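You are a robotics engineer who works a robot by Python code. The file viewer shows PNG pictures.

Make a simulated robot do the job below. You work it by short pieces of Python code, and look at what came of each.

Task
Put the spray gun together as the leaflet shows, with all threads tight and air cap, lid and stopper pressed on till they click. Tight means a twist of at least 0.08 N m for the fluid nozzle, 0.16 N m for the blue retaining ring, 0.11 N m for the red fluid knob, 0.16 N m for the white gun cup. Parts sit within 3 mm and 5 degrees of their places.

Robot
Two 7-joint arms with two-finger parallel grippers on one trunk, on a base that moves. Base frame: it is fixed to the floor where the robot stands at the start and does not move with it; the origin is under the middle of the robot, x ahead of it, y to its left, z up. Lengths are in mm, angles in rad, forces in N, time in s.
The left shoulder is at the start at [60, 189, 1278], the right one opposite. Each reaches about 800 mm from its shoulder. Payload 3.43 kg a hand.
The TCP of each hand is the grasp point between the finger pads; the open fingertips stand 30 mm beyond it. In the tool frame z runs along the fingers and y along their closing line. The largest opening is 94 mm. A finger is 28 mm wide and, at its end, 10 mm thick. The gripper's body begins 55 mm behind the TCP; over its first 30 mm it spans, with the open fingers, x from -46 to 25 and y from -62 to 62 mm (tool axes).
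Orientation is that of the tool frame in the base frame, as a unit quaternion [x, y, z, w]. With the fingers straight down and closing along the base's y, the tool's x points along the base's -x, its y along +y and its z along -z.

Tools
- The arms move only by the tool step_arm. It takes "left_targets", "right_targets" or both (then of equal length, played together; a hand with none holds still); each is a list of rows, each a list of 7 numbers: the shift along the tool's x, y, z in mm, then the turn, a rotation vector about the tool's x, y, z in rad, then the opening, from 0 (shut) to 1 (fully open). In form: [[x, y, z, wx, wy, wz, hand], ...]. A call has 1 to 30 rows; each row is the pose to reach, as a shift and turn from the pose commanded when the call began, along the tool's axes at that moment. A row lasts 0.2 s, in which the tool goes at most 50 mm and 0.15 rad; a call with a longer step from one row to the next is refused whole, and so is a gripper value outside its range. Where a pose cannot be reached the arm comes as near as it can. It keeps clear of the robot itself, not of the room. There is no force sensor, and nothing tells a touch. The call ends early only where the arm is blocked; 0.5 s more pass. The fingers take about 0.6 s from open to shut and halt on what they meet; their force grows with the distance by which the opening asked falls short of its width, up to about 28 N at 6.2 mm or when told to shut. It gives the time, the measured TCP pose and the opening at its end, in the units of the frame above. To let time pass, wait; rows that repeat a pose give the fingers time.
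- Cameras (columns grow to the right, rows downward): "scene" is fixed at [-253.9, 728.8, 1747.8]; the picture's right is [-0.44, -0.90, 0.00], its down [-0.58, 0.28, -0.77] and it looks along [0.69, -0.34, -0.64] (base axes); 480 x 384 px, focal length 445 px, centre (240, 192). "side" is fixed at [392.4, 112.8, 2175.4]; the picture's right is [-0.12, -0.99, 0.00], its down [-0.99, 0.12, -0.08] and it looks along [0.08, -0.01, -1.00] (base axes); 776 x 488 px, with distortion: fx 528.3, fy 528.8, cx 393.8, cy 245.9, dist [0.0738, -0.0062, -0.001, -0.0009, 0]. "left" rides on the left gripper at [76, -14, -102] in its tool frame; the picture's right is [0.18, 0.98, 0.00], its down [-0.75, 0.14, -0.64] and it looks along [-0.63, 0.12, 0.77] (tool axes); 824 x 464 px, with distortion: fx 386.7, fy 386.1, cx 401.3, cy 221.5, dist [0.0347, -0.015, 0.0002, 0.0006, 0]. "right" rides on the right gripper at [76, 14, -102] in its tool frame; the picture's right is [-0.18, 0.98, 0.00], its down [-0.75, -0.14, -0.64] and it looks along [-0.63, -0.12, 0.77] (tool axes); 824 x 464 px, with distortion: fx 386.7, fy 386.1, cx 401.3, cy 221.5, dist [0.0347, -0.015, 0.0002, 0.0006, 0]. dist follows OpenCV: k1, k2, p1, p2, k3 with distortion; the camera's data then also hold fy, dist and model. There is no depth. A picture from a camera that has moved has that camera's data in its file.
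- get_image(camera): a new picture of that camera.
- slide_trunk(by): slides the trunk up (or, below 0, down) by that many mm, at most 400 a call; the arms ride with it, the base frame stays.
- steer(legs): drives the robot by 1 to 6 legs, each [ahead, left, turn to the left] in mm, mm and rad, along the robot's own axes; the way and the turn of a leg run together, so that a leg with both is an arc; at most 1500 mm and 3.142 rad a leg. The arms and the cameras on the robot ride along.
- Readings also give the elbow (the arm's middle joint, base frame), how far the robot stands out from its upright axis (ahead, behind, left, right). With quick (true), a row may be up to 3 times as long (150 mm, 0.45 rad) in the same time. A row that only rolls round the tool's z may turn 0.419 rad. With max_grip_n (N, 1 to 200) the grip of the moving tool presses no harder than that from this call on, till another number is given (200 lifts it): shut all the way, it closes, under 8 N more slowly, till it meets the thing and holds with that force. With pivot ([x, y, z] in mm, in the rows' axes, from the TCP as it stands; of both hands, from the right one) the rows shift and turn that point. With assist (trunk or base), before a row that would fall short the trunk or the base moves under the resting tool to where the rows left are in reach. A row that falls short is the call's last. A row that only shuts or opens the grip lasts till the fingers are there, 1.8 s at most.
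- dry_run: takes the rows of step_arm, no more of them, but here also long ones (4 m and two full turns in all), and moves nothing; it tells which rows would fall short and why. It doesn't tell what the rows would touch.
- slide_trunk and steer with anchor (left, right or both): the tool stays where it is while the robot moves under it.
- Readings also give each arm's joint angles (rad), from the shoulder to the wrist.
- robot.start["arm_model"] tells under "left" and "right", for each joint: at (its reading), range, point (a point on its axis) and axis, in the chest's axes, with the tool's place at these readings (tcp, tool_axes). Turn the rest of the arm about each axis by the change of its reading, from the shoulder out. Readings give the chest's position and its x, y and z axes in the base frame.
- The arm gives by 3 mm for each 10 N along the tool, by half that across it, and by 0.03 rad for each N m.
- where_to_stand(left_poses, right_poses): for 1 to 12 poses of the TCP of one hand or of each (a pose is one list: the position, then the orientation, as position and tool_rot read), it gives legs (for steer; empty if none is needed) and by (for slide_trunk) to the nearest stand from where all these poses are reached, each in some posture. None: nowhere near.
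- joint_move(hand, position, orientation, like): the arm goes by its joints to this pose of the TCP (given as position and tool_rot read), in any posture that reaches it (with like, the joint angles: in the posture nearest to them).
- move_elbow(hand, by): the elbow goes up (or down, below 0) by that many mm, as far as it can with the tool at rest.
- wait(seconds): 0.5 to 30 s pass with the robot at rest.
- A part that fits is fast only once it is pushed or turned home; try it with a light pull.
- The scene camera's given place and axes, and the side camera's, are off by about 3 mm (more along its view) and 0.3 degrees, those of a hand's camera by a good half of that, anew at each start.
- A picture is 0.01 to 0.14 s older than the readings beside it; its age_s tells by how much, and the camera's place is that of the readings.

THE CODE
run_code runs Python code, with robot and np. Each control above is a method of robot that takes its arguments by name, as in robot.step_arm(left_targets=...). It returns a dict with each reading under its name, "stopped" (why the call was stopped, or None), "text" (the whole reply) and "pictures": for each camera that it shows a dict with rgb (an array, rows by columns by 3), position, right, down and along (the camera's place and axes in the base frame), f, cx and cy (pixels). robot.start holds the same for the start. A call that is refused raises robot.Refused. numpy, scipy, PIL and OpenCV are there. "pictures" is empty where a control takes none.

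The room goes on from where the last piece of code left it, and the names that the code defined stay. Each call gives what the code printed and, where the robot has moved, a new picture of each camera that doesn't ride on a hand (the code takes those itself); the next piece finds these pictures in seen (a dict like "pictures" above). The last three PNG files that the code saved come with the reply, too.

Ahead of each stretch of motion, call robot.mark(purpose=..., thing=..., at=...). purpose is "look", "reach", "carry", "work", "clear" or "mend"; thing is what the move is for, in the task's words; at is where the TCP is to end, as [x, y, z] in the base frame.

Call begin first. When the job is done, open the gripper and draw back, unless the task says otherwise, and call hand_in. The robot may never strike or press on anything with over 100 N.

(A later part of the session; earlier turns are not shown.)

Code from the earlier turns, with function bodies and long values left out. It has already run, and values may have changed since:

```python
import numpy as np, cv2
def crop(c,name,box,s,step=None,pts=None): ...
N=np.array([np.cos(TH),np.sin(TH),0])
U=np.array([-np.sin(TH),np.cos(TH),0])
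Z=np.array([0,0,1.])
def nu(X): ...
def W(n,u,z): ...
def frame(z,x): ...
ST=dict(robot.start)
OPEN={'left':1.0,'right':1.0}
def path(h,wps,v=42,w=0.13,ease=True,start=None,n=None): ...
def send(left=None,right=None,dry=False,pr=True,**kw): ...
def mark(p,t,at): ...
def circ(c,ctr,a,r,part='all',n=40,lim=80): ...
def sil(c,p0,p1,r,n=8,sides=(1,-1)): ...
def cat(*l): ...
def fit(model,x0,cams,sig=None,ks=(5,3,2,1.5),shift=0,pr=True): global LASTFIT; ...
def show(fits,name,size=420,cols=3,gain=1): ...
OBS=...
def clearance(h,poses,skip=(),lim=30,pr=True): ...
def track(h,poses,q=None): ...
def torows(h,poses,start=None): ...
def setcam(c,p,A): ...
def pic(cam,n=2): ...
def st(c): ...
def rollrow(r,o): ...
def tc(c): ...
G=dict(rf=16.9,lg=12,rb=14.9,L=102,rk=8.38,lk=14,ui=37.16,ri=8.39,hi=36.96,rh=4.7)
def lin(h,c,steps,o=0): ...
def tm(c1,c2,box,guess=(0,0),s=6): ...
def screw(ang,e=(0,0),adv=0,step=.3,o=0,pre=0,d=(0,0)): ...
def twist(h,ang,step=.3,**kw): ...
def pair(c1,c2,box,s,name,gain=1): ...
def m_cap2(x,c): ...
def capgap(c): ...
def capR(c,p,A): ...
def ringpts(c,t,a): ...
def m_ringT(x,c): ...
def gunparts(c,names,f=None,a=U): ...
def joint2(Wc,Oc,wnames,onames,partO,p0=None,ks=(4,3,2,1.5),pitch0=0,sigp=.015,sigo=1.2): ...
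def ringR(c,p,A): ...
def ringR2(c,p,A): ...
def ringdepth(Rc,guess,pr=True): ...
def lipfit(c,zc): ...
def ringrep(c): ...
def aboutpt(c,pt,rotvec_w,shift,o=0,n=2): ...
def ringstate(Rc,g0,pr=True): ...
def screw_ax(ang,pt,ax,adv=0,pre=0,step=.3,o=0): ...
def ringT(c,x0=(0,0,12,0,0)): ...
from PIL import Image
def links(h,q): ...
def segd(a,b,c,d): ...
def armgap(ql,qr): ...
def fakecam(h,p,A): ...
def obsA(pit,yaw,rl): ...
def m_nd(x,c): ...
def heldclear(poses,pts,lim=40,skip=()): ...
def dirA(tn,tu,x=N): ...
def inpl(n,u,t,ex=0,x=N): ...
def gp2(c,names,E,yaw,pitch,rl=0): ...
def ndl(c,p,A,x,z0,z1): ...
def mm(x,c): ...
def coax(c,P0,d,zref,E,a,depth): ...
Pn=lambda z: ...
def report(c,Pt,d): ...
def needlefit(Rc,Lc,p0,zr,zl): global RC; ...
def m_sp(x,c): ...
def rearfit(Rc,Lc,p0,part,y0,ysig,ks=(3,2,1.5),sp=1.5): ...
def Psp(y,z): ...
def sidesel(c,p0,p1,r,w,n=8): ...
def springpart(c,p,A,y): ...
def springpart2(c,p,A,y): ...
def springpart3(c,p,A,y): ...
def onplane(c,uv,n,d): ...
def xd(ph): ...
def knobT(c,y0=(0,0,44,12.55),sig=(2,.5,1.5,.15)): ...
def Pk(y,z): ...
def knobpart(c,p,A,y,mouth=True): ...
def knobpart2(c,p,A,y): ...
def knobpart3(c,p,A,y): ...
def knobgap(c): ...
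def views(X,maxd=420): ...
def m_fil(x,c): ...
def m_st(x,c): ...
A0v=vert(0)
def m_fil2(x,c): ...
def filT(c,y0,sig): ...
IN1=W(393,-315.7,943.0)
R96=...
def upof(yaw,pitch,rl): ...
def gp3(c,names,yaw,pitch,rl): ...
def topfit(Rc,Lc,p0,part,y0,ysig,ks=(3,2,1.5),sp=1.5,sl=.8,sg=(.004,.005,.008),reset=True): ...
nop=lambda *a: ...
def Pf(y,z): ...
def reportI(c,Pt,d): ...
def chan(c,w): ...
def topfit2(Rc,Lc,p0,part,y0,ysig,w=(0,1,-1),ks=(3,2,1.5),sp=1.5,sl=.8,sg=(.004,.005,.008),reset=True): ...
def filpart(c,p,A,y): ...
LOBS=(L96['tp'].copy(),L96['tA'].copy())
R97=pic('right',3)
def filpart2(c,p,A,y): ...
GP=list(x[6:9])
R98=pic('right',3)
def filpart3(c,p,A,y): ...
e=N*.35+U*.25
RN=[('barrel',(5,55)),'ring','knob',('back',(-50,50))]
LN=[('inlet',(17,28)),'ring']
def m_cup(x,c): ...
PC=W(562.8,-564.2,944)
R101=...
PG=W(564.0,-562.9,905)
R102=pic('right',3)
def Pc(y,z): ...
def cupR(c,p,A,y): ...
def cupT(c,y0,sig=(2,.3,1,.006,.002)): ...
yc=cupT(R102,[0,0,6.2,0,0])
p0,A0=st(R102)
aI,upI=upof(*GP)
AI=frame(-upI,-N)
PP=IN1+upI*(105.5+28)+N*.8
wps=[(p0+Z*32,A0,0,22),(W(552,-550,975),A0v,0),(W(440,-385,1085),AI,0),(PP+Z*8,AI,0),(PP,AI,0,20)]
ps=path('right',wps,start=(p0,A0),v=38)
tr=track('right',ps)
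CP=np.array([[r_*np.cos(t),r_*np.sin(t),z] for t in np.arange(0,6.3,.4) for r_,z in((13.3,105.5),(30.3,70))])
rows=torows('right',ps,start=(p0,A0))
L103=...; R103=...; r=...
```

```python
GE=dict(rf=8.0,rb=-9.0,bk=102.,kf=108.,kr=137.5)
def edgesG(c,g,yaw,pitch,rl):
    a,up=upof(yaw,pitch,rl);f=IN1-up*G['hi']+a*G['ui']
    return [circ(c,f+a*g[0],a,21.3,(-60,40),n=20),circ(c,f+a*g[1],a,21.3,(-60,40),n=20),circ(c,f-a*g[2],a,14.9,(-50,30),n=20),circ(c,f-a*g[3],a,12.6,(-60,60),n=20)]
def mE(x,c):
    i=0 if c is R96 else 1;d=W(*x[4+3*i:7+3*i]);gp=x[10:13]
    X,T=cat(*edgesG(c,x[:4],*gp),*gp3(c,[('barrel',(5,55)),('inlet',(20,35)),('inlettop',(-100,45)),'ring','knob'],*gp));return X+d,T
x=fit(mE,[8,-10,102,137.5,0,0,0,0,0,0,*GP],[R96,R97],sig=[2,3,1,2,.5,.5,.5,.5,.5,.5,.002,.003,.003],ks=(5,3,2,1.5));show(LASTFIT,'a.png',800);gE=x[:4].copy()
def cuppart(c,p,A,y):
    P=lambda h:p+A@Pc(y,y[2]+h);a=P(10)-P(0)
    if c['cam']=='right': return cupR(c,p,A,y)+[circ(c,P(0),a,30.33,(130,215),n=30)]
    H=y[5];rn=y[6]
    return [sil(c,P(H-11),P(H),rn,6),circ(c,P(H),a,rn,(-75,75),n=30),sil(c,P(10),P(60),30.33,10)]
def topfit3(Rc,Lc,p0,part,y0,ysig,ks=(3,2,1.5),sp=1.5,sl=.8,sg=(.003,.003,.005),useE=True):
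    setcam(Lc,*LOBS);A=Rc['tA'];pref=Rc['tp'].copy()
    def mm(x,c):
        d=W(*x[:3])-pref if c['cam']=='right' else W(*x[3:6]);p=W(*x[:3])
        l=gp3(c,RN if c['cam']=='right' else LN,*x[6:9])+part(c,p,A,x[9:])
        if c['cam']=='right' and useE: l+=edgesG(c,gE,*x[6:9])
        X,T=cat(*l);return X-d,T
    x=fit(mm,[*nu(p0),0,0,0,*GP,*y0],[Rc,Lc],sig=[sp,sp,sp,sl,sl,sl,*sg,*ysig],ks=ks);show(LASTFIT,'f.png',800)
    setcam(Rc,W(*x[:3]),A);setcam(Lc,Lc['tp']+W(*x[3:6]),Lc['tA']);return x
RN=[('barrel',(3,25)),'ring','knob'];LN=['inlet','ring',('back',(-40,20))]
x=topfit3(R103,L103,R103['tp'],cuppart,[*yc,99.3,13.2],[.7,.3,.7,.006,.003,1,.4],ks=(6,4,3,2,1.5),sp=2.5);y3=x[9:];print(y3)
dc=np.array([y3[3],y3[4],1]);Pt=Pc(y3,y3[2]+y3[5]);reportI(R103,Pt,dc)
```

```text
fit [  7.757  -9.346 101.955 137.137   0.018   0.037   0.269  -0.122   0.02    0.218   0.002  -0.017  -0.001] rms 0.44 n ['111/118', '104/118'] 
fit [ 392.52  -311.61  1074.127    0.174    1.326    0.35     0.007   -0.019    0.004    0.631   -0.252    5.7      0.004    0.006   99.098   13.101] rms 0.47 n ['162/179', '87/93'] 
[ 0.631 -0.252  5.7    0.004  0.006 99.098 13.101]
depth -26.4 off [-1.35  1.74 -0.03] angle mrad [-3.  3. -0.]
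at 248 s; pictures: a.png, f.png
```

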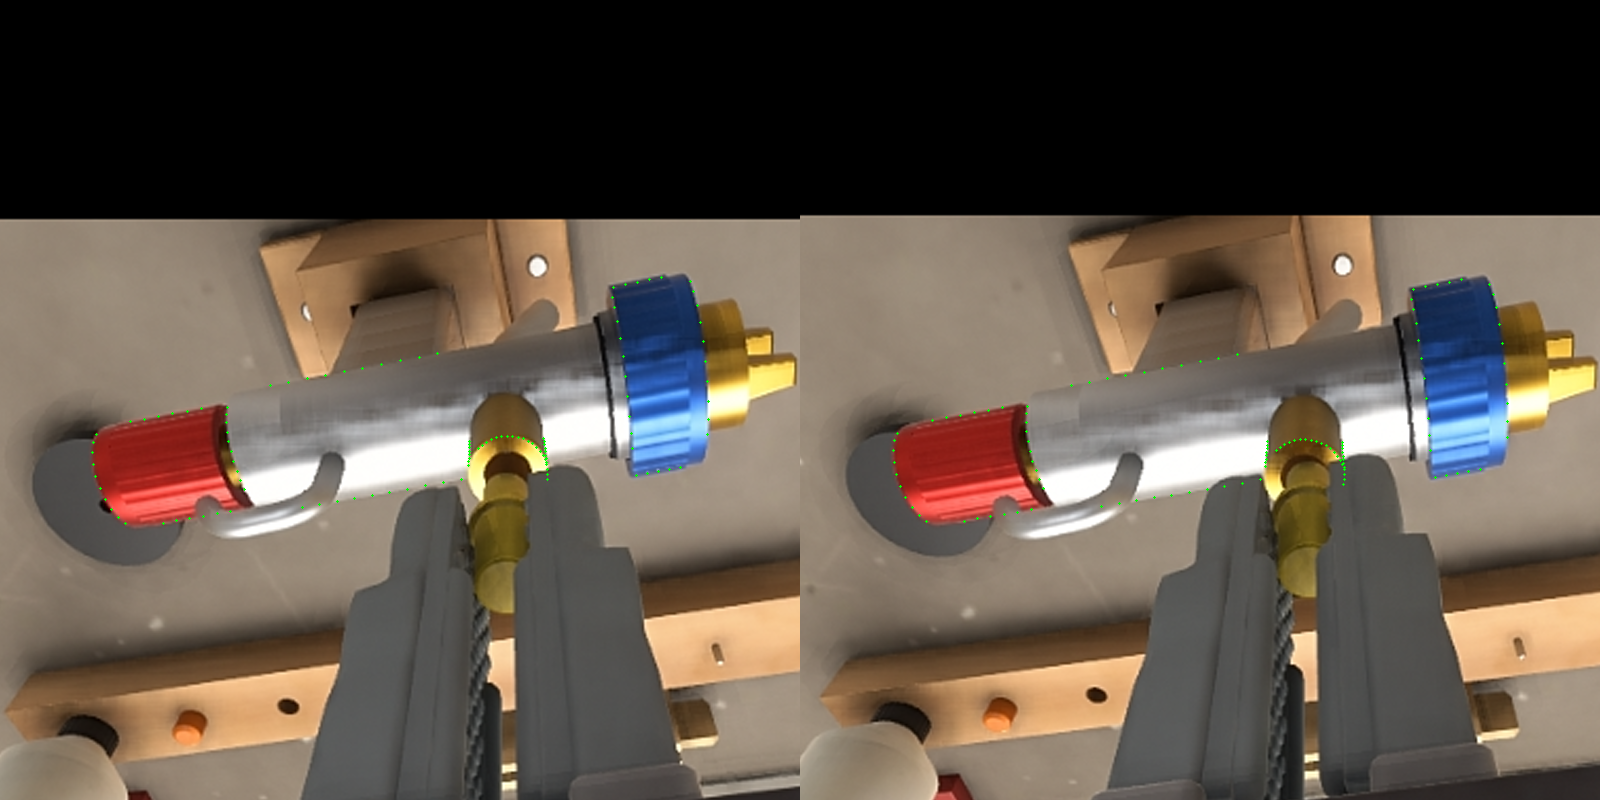

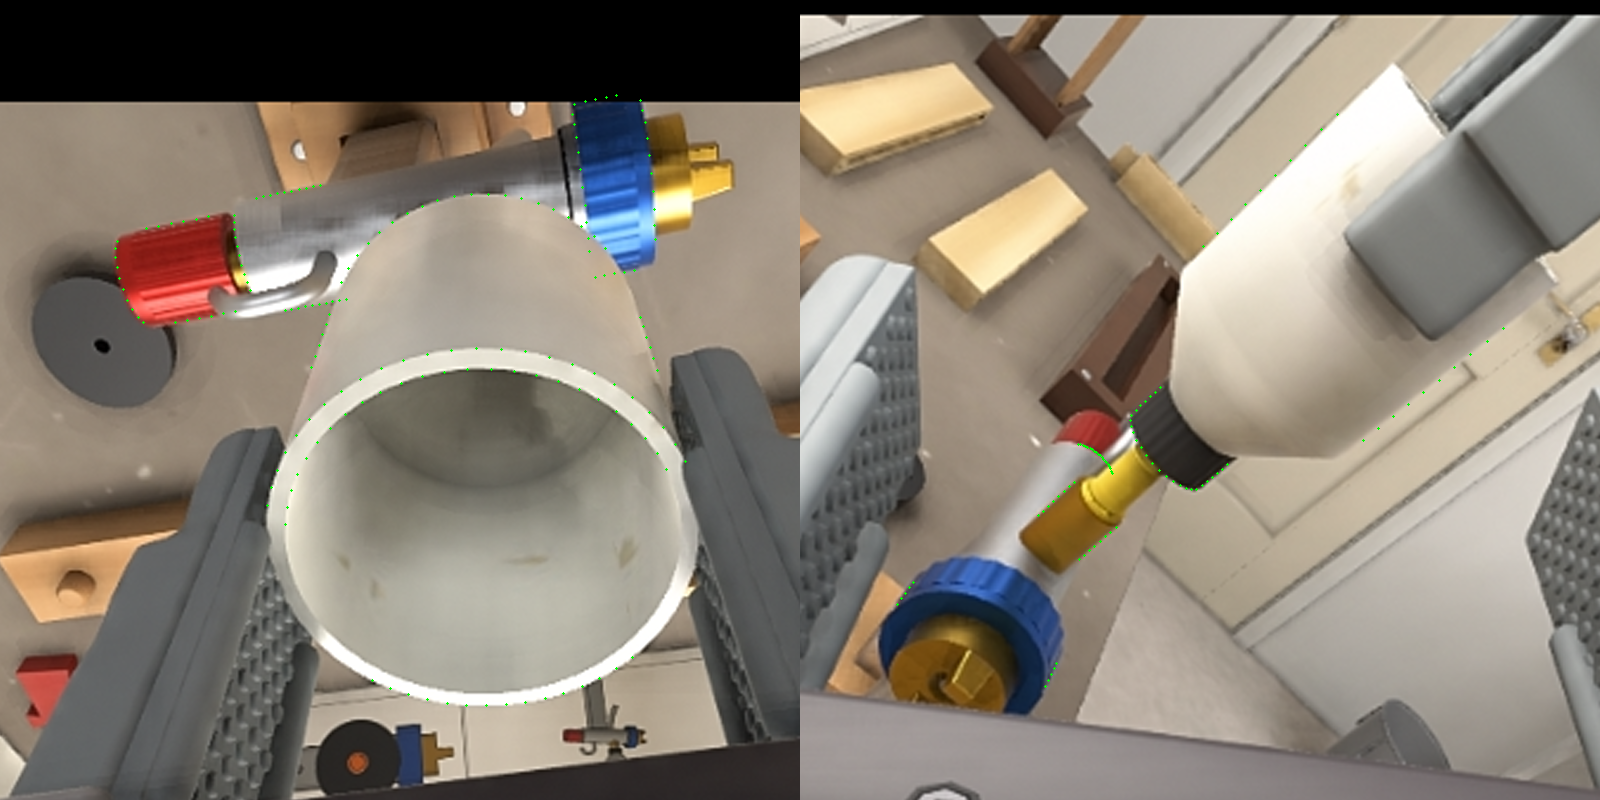

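```python
GP=[.003,-.0175,.001];aI,upI=upof(*GP);yc=y3.copy()
ps=[(*coax(R103,Pt,dc,0,IN1-N*.15+U*.3,-upI,dp),0) for dp in(-22,-14,-7,-3.6)]
r=send(right=torows('right',ps,start=st(R103)))
R104=pic('right',3);L104=pic('left',3)
RN=[('barrel',(3,22)),'knob'];LN=[('inlet',(17,31)),'ring',('back',(0,30))]
def edgesG(c,g,yaw,pitch,rl,full=False):
    a,up=upof(yaw,pitch,rl);f=IN1-up*G['hi']+a*G['ui']
    def arc(ctr,r,lo,hi):
        X,T=circ(c,ctr,a,r,(-60,60),n=30);h=(X-ctr)@N;k=(h>lo)&(h<hi) if not full else np.ones(len(X),bool);return X,T
    return [circ(c,f+a*g[0],a,21.3,(-60,40),n=20),circ(c,f+a*g[1],a,21.3,RBARC,n=20),circ(c,f-a*g[2],a,14.9,(-50,30),n=20),circ(c,f-a*g[3],a,12.6,(-60,60),n=20)]
RBARC=(-60,-15)
x=topfit3(R104,L104,ps[-1][0],cuppart,yc,[.3,.15,.3,.003,.002,.3,.1],ks=(5,3,2,1.5));y3=x[9:];print(y3)
dc=np.array([y3[3],y3[4],1]);Pt=Pc(y3,y3[2]+y3[5]);reportI(R104,Pt,dc)
crop(L104['rgb'],'b.png',(300,135,400,235),9,pts=LASTFIT[1][1])
```

```text
t 249.2 stopped None
  left [ 401.361 -174.417 1026.8  ] w 92.3 q [ 0.707  0.742  0.911  1.639 -2.108 -1.543 -2.639]
  right [ 394.101 -311.438 1051.5  ] w 59.0 q [-0.761  0.14   0.534  1.984 -0.051  0.497  0.812]
  ! right joints allow a turn about the tool's z of: [2.094, -3.665]
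fit [ 394.069 -312.046 1050.511    0.033    1.198   -0.067    0.006   -0.019    0.003    0.629   -0.256    5.707    0.003    0.006   99.022   13.14 ] rms 0.45 n ['160/169', '86/93'] 
[ 0.629 -0.256  5.707  0.003  0.006 99.022 13.14 ]
depth -2.8 off [ 0.79  0.98 -0.02] angle mrad [ 4. -5.  0.]
at 249 s; pictures: scene, side, f.png, b.png
```

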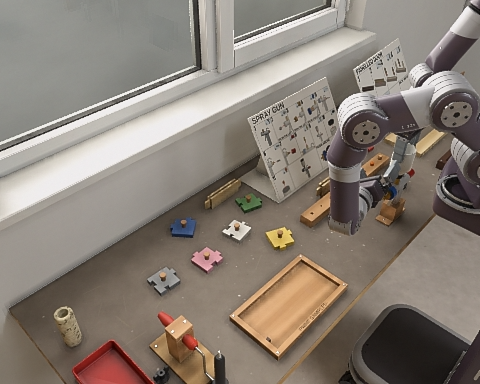

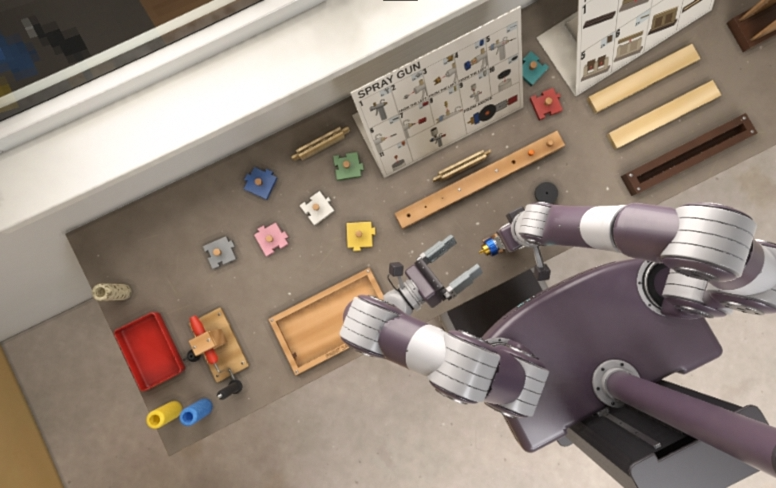

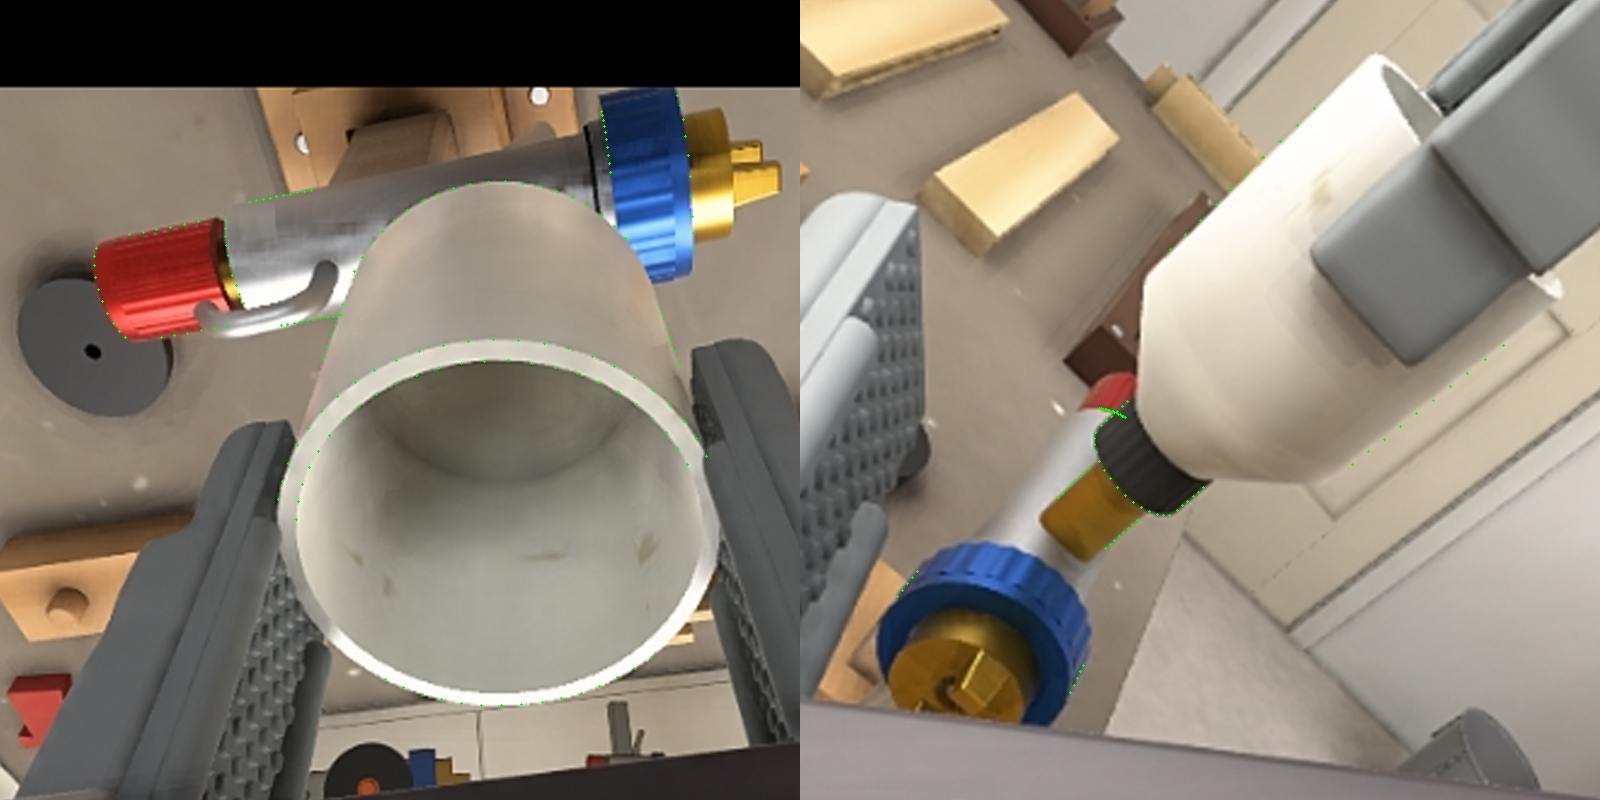

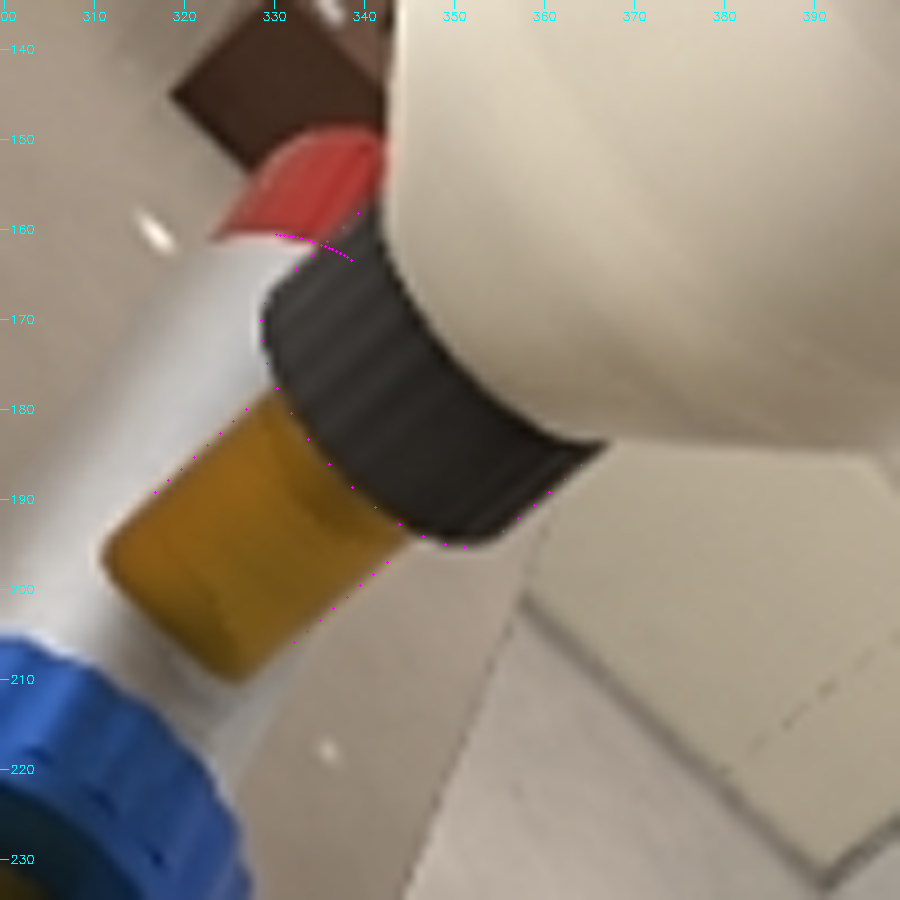

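```python
yc=y3.copy();e=-N*.62-U*.8
r=send(right=lin('right',R104,[e-upI*d for d in(.6,2.6,5.3)]))
R105=pic('right',3);L105=pic('left',3)
LN=[('inlet',(17,27)),'ring']
x=topfit3(R105,L105,R104['tp']+e-upI*4.3,cuppart,yc,[.3,.15,.3,.003,.002,.3,.1],ks=(4,3,2,1.5));y3=x[9:];print(y3)
dc=np.array([y3[3],y3[4],1]);Pt=Pc(y3,y3[2]+y3[5]);reportI(R105,Pt,dc)
print(tm(L104,L105,(262,205,330,255)),tm(R104,R105,(345,100,470,135)))
pair(L104,L105,(300,135,390,235),8,'b.png')
```

```text
t 250.3 stopped None
  left [ 401.326 -174.511 1026.8  ] w 92.3 q [ 0.707  0.742  0.911  1.639 -2.108 -1.543 -2.639]
  right [ 393.805 -312.821 1047.5  ] w 59.0 q [-0.759  0.147  0.545  1.986 -0.052  0.48   0.812]
  ! right joints allow a turn about the tool's z of: [2.094, -3.665]
fit [ 393.558 -313.522 1045.381   -0.023    1.208   -0.067    0.006   -0.019    0.003    0.636   -0.253    5.712    0.003    0.006   99.015   13.177] rms 0.44 n ['164/169', '71/73'] 
[ 0.636 -0.253  5.712  0.003  0.006 99.015 13.177]
depth 2.3 off [ 0.16 -0.38  0.01] angle mrad [ 3. -5.  0.]
[-0.14  -0.037  0.995] [-0.018  0.012  0.997]
at 250 s; pictures: scene, side, f.png, b.png
```

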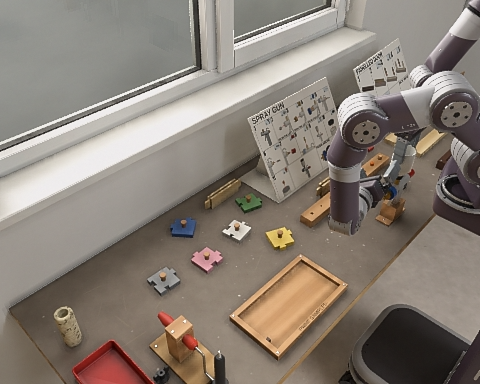

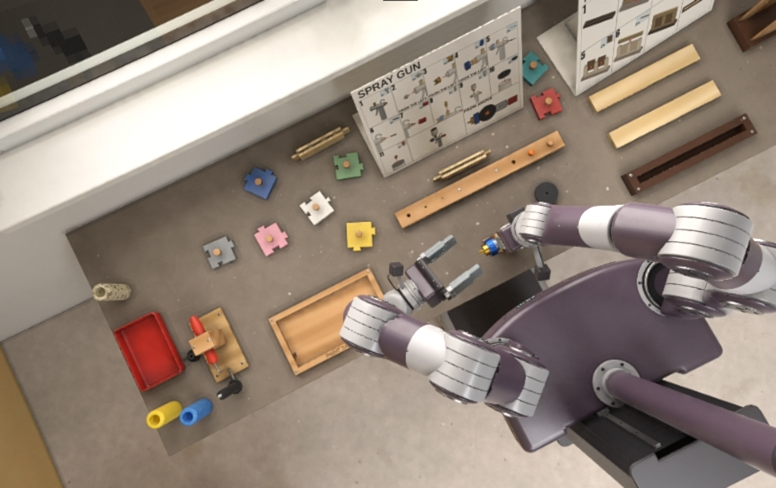

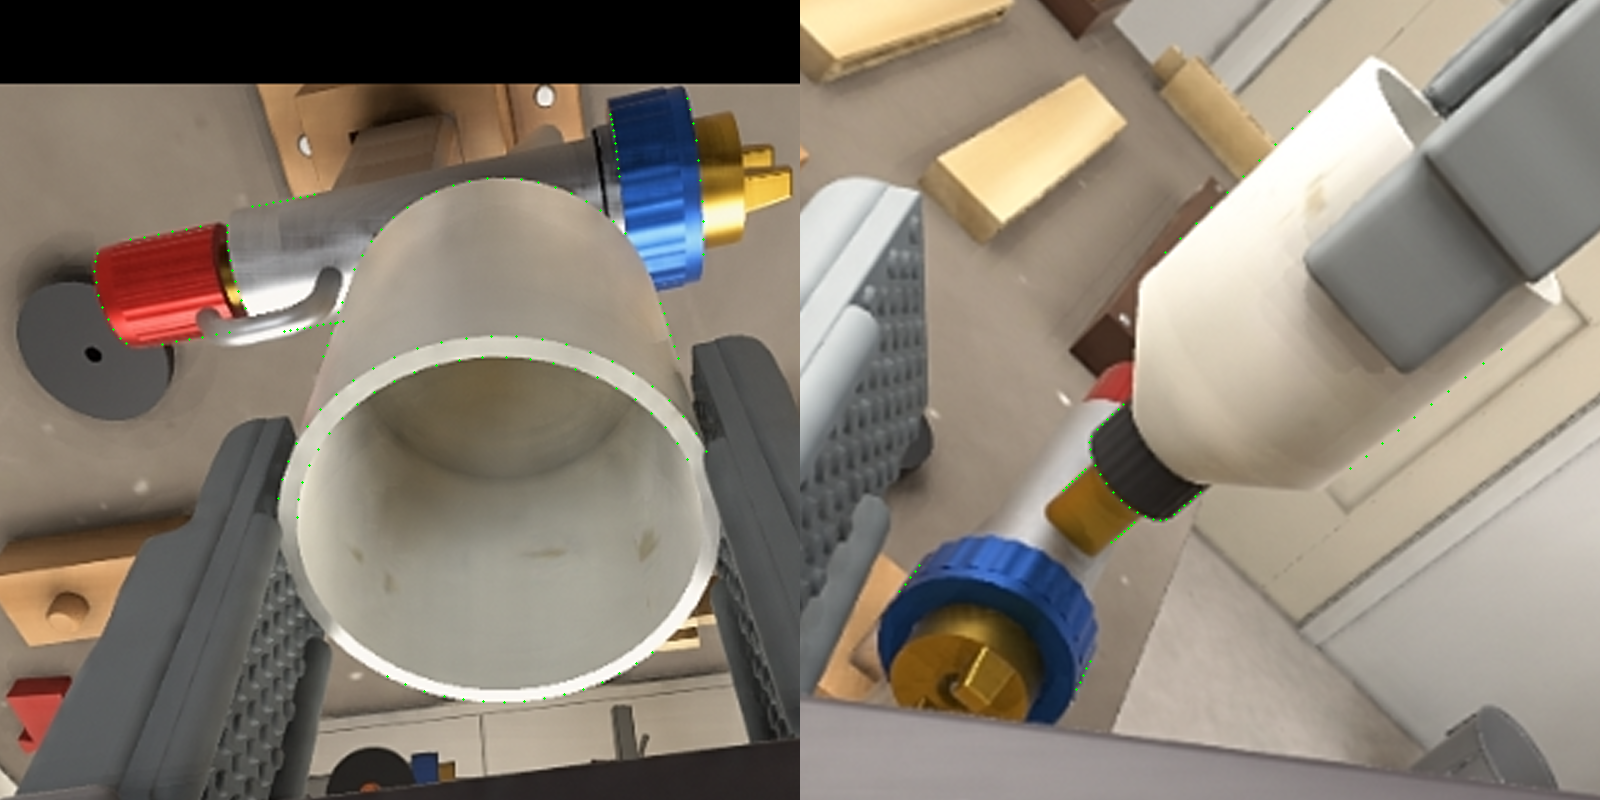

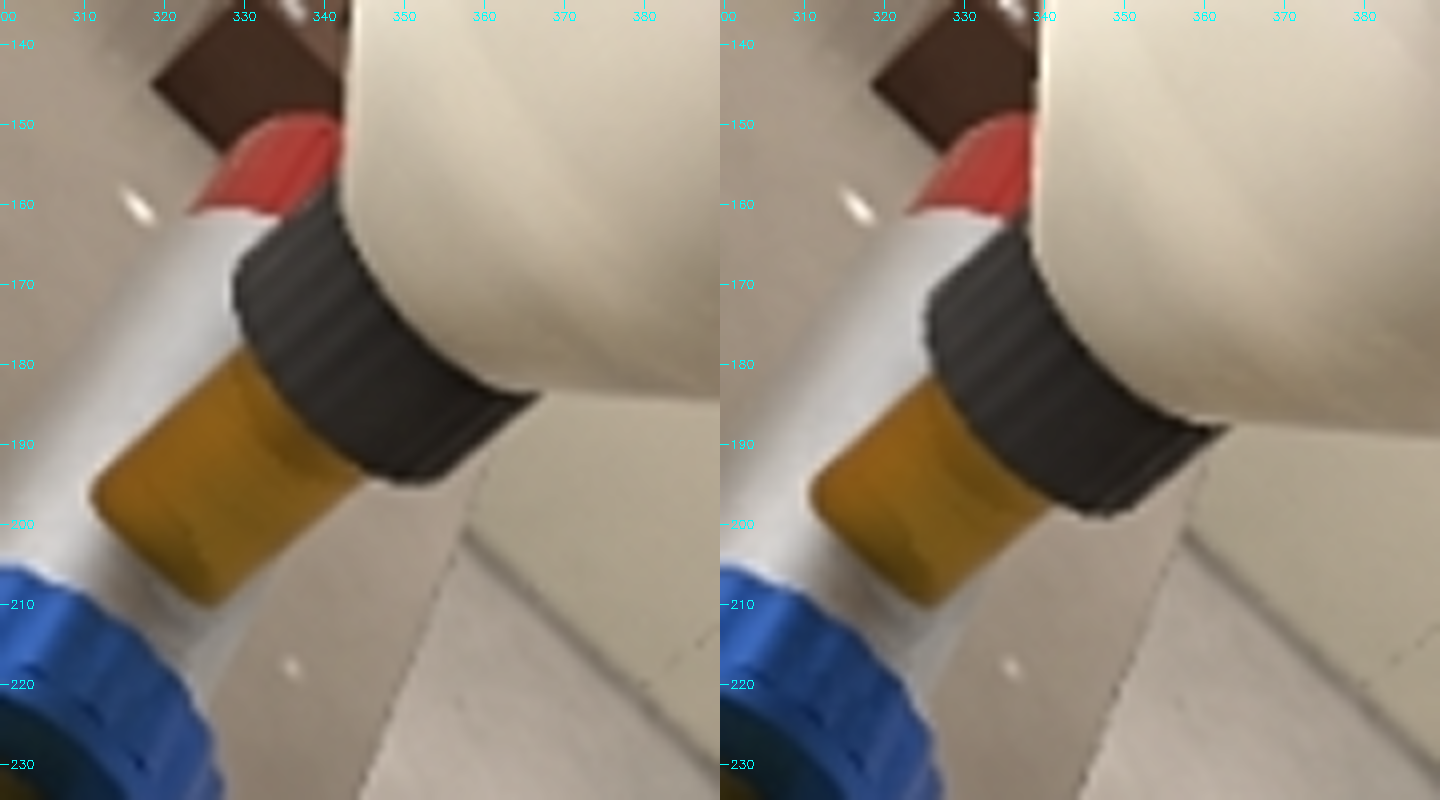

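```python
e=U*.2
r=send(right=lin('right',R105,[e-upI*d for d in(2.5,4.3,5.5)]))
R106=pic('right',3);L106=pic('left',3)
LN=[('inlet',(16,23)),'ring']
x=topfit3(R106,L106,R105['tp']+e-upI*4.3,cuppart,yc,[.3,.15,.3,.003,.002,.3,.1],ks=(4,3,2,1.5));y3=x[9:];print(y3)
dc=np.array([y3[3],y3[4],1]);Pt=Pc(y3,y3[2]+y3[5]);reportI(R106,Pt,dc)
print(tm(L105,L106,(262,205,330,255)),tm(R105,R106,(345,100,470,135)))
pair(L105,L106,(300,135,390,235),8,'b.png')
r=send(right=screw(2.05,step=.35),dry=True)
```

```text
t 251.0 stopped None
  left [ 401.257 -174.699 1027.   ] w 92.3 q [ 0.707  0.742  0.911  1.639 -2.108 -1.543 -2.639]
  right [ 392.976 -313.048 1043.1  ] w 59.1 q [-0.759  0.155  0.55   1.984 -0.051  0.466  0.81 ]
  ! right joints allow a turn about the tool's z of: [2.094, -3.665]
fit [ 393.577 -313.727 1041.181    0.268    1.103   -0.004    0.007   -0.018    0.003    0.62    -0.26     5.759    0.005    0.008   98.997   13.181] rms 0.43 n ['162/169', '71/73'] 
[ 0.62  -0.26   5.759  0.005  0.008 98.997 13.181]
depth 6.6 off [-0.03 -0.12  0.  ] angle mrad [ 1. -1.  0.]
[0.007 0.505 0.981] [-0.099  0.056  0.994]
6 rows: every row is in reach
at 251 s; pictures: scene, side, f.png, b.png
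```

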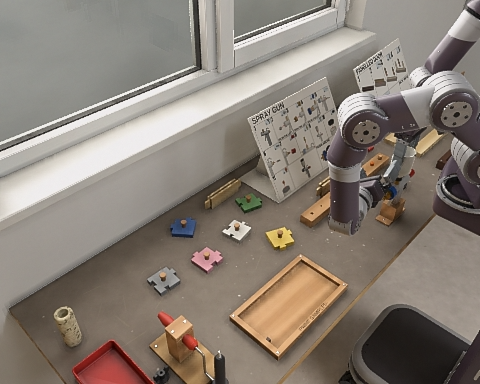

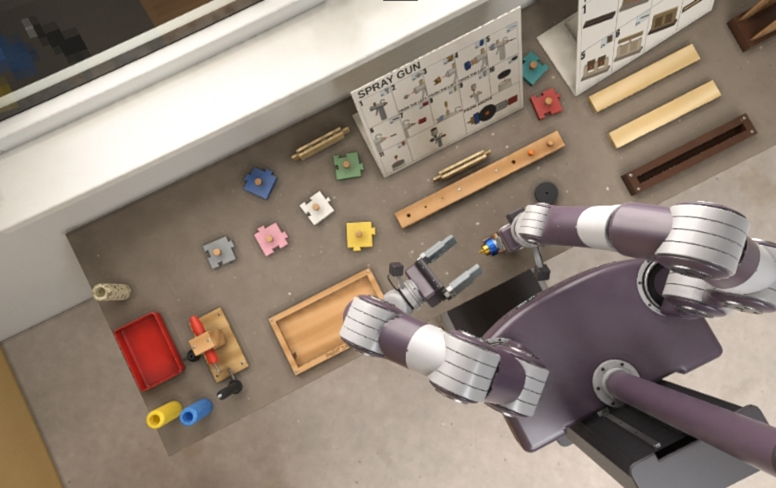

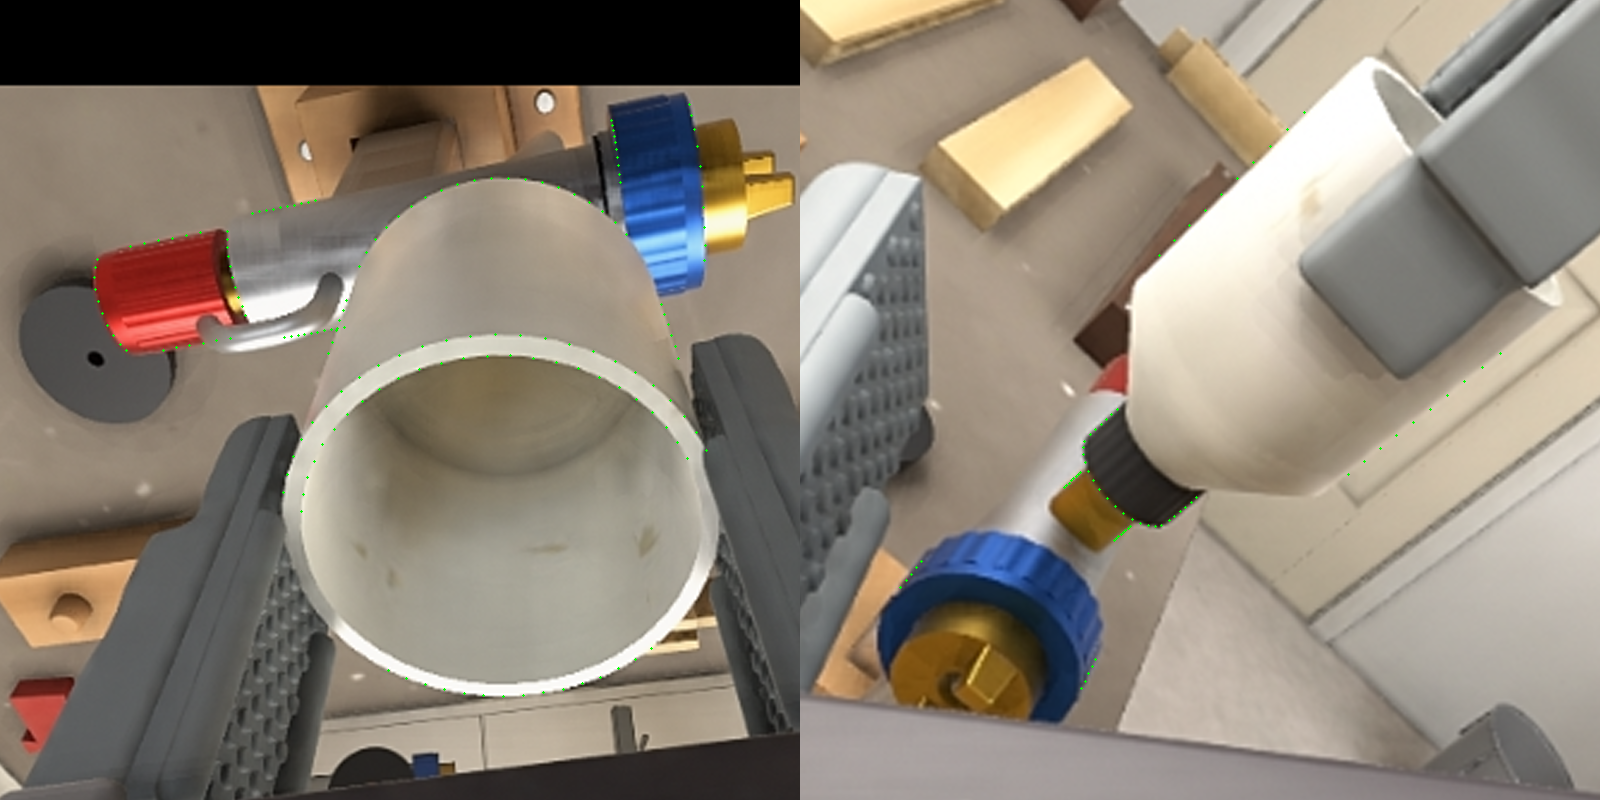

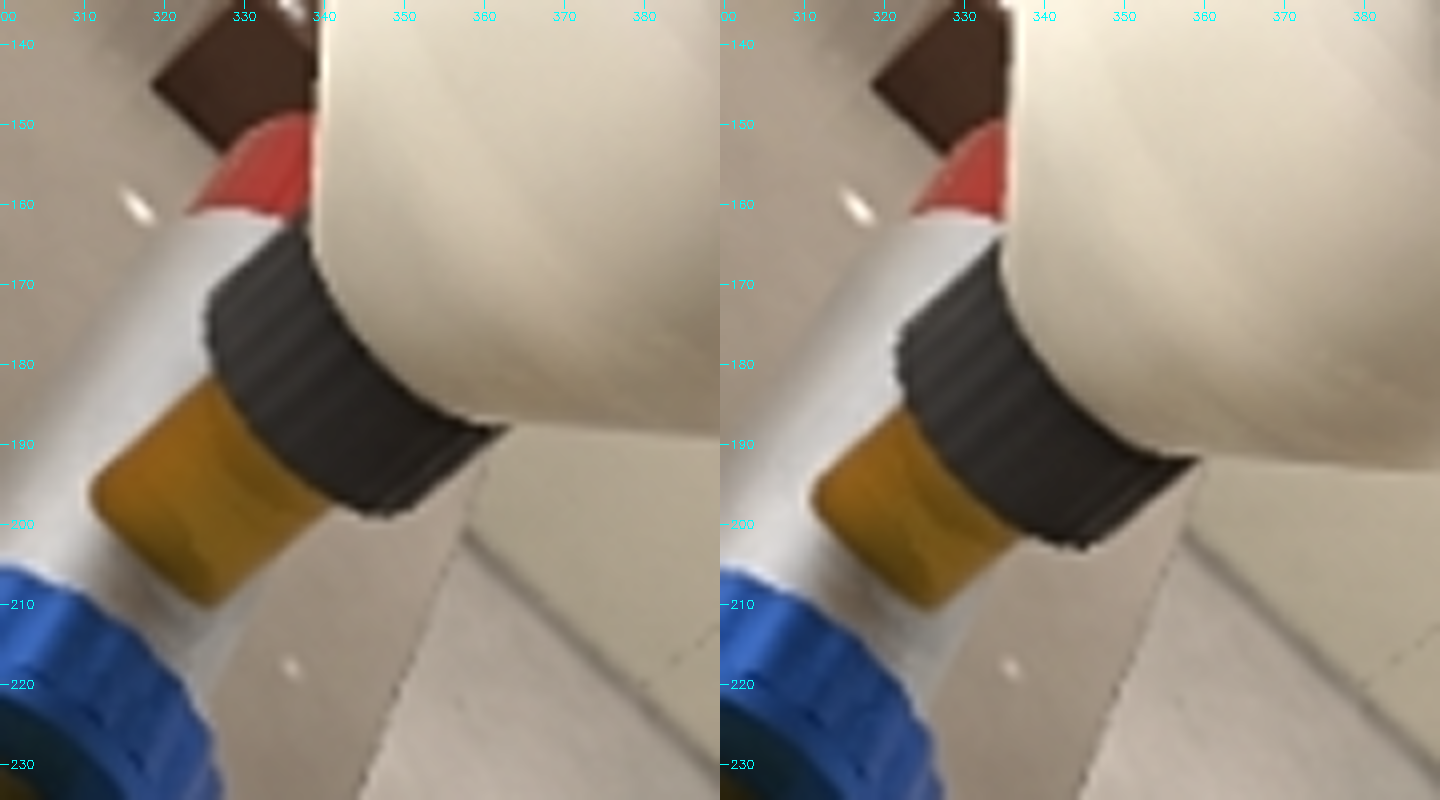

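```python
mark('work','white gun cup',R106['tp']-upI*3)
def neckpos(c,d0,pr=True):
    """depth of the neck's lower edge on the inlet, from the left picture alone"""
    setcam(c,L106['tp'],L106['tA'])
    def m(x,c):
        a,up=upof(.007,-.018,.003);d=W(x[0],0,x[1]);I=IN1+d;b=I-up*x[2]+N*x[3]
        X1,T1=cat(*gp3(c,[('inlet',(16,22)),'ring','ringfront' if 0 else 'ring'],.007,-.018,.003),circ(c,IN1-up*G['hi']+a*(G['ui']-9.3),a,21.3,(-60,60)))
        return cat((X1+d,T1),circ(c,b,up,13.18,(-75,75),n=40),sil(c,b,b+up*9,13.18,5))
    x=fit(m,[0,0,d0,0],[c],sig=[2,1,3,.5],ks=(4,3,2,1.5),pr=False);show(LASTFIT,'f.png',600)
    if pr: print('gun shift n,z',x[:2].round(2),'neck depth',round(x[2],2),'neck n',round(x[3],2))
    return x
neckpos(L106,6.6)
try: r=send(right=screw_ax(2.05,(.6,-.25,5.8),(.004,.006,1),adv=.35,pre=.5,step=.3))
except robot.Refused as ex: print(ex);r=twist('right',2.05,e=(.9,.15),adv=.35,pre=.5)
R107=pic('right',3);L107=pic('left',3);neckpos(L107,7)
pair(L106,L107,(300,135,390,235),8,'b.png');pair(R106,R107,(290,20,520,270),3,'a.png')
```

```text
gun shift n,z [ 0.07 -0.26] neck depth 6.22 neck n -0.14
t 252.8 stopped None
  left [ 401.035 -174.723 1026.9  ] w 92.3 q [ 0.707  0.742  0.911  1.639 -2.108 -1.543 -2.639]
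  right [ 392.176 -314.353 1042.5  ] w 59.1 q [-0.747  0.14   0.578  1.967 -0.016  0.476  2.812]
  ! right joints allow a turn about the tool's z of: [0.175, -5.76]
gun shift n,z [ 0.71 -0.44] neck depth 6.5 neck n -0.08
at 253 s; pictures: scene, side, f.png, b.png, a.png
```

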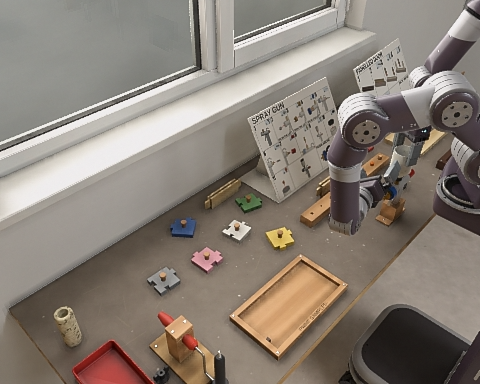

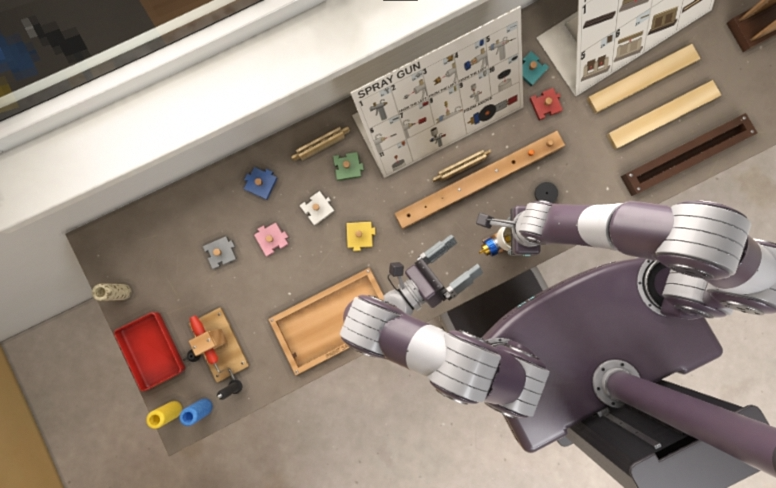

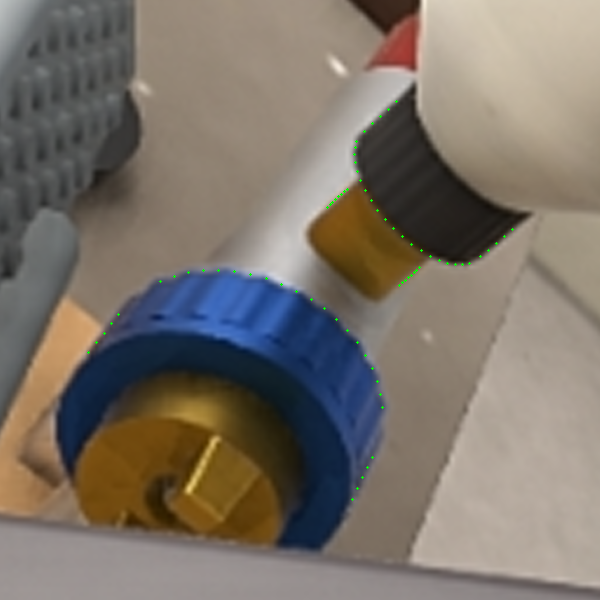

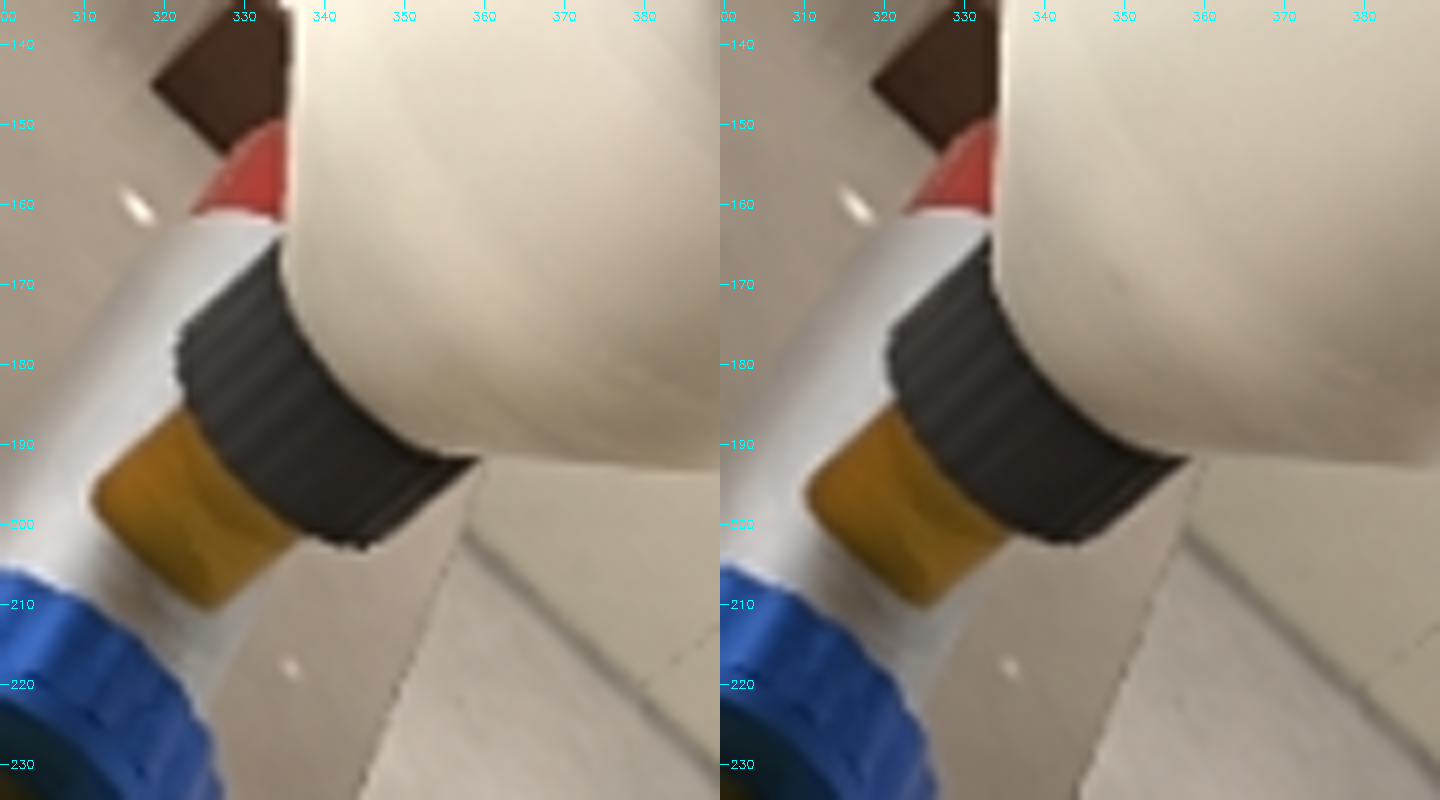

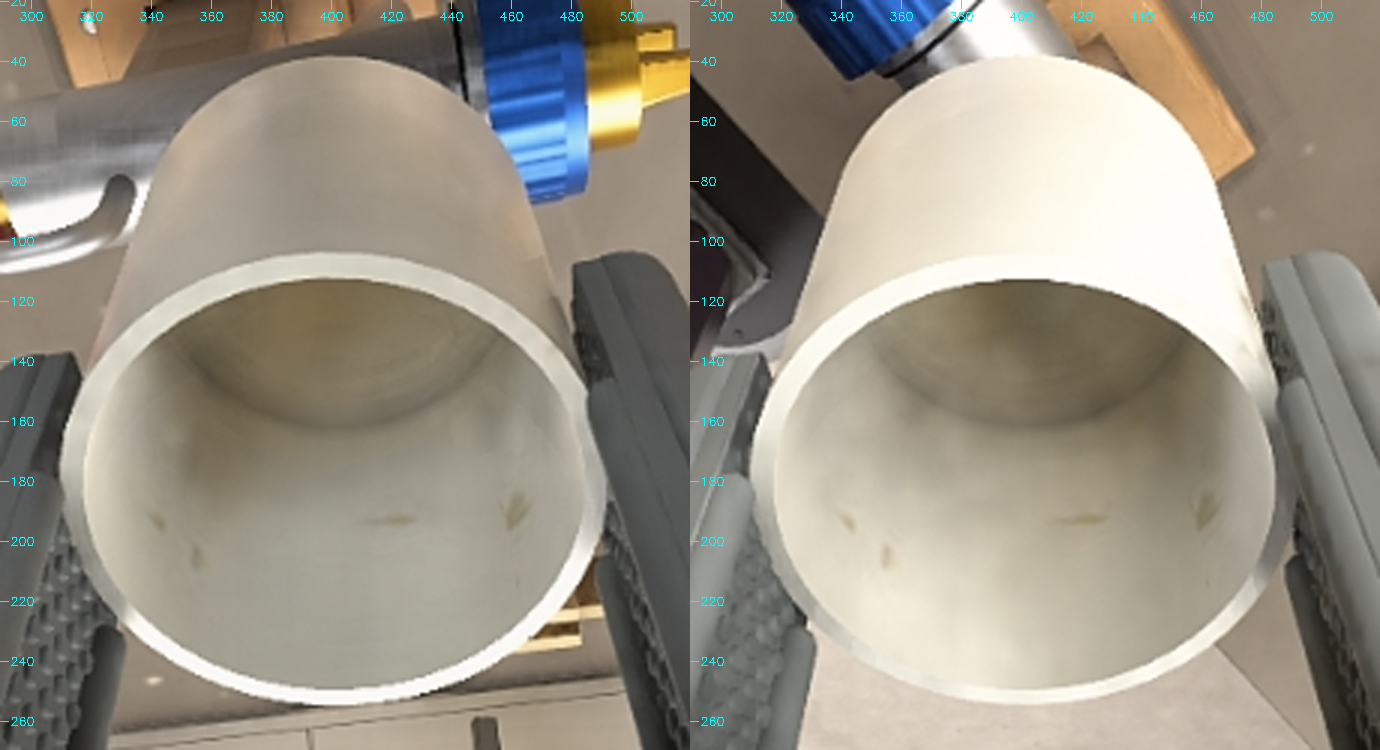

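```python
r=send(right=[[0,0,-1.3,0,0,0,0],[0,0,-1.3,0,0,0,.8]],pr=False)
R108=pic('right',3);L108=pic('left',3);neckpos(L108,6.5)
def cupR2(c,p,A,y):
    P=lambda h:p+A@Pc(y,y[2]+h);a=P(10)-P(0)
    return cupR(c,p,A,y)+[circ(c,P(0),a,30.33,(125,225),n=30)]
def cupT(c,y0,sig=(3,3,1,.02,.02)):
    y=fit(lambda y,c:cat(*cupR2(c,*st(c),y)),y0,[c],sig=sig,ks=(8,5,3,2,1.5));show(LASTFIT,'f.png',600);return y
y8=cupT(R108,[.6,-.2,5.8,.004,.006])
rows=[[0,0,0,0,0,-5.6*k/14,.8] for k in range(1,15)];r=send(right=rows,dry=True)
pair(L107,L108,(300,20,520,235),3,'b.png')
```

```text
gun shift n,z [ 0.37 -0.11] neck depth 6.54 neck n -0.05
fit [-0.389 -0.277  5.147  0.01   0.007] rms 0.31 n ['89/97'] 
14 rows: every row is in reach
at 253 s; pictures: scene, side, f.png, b.png
```

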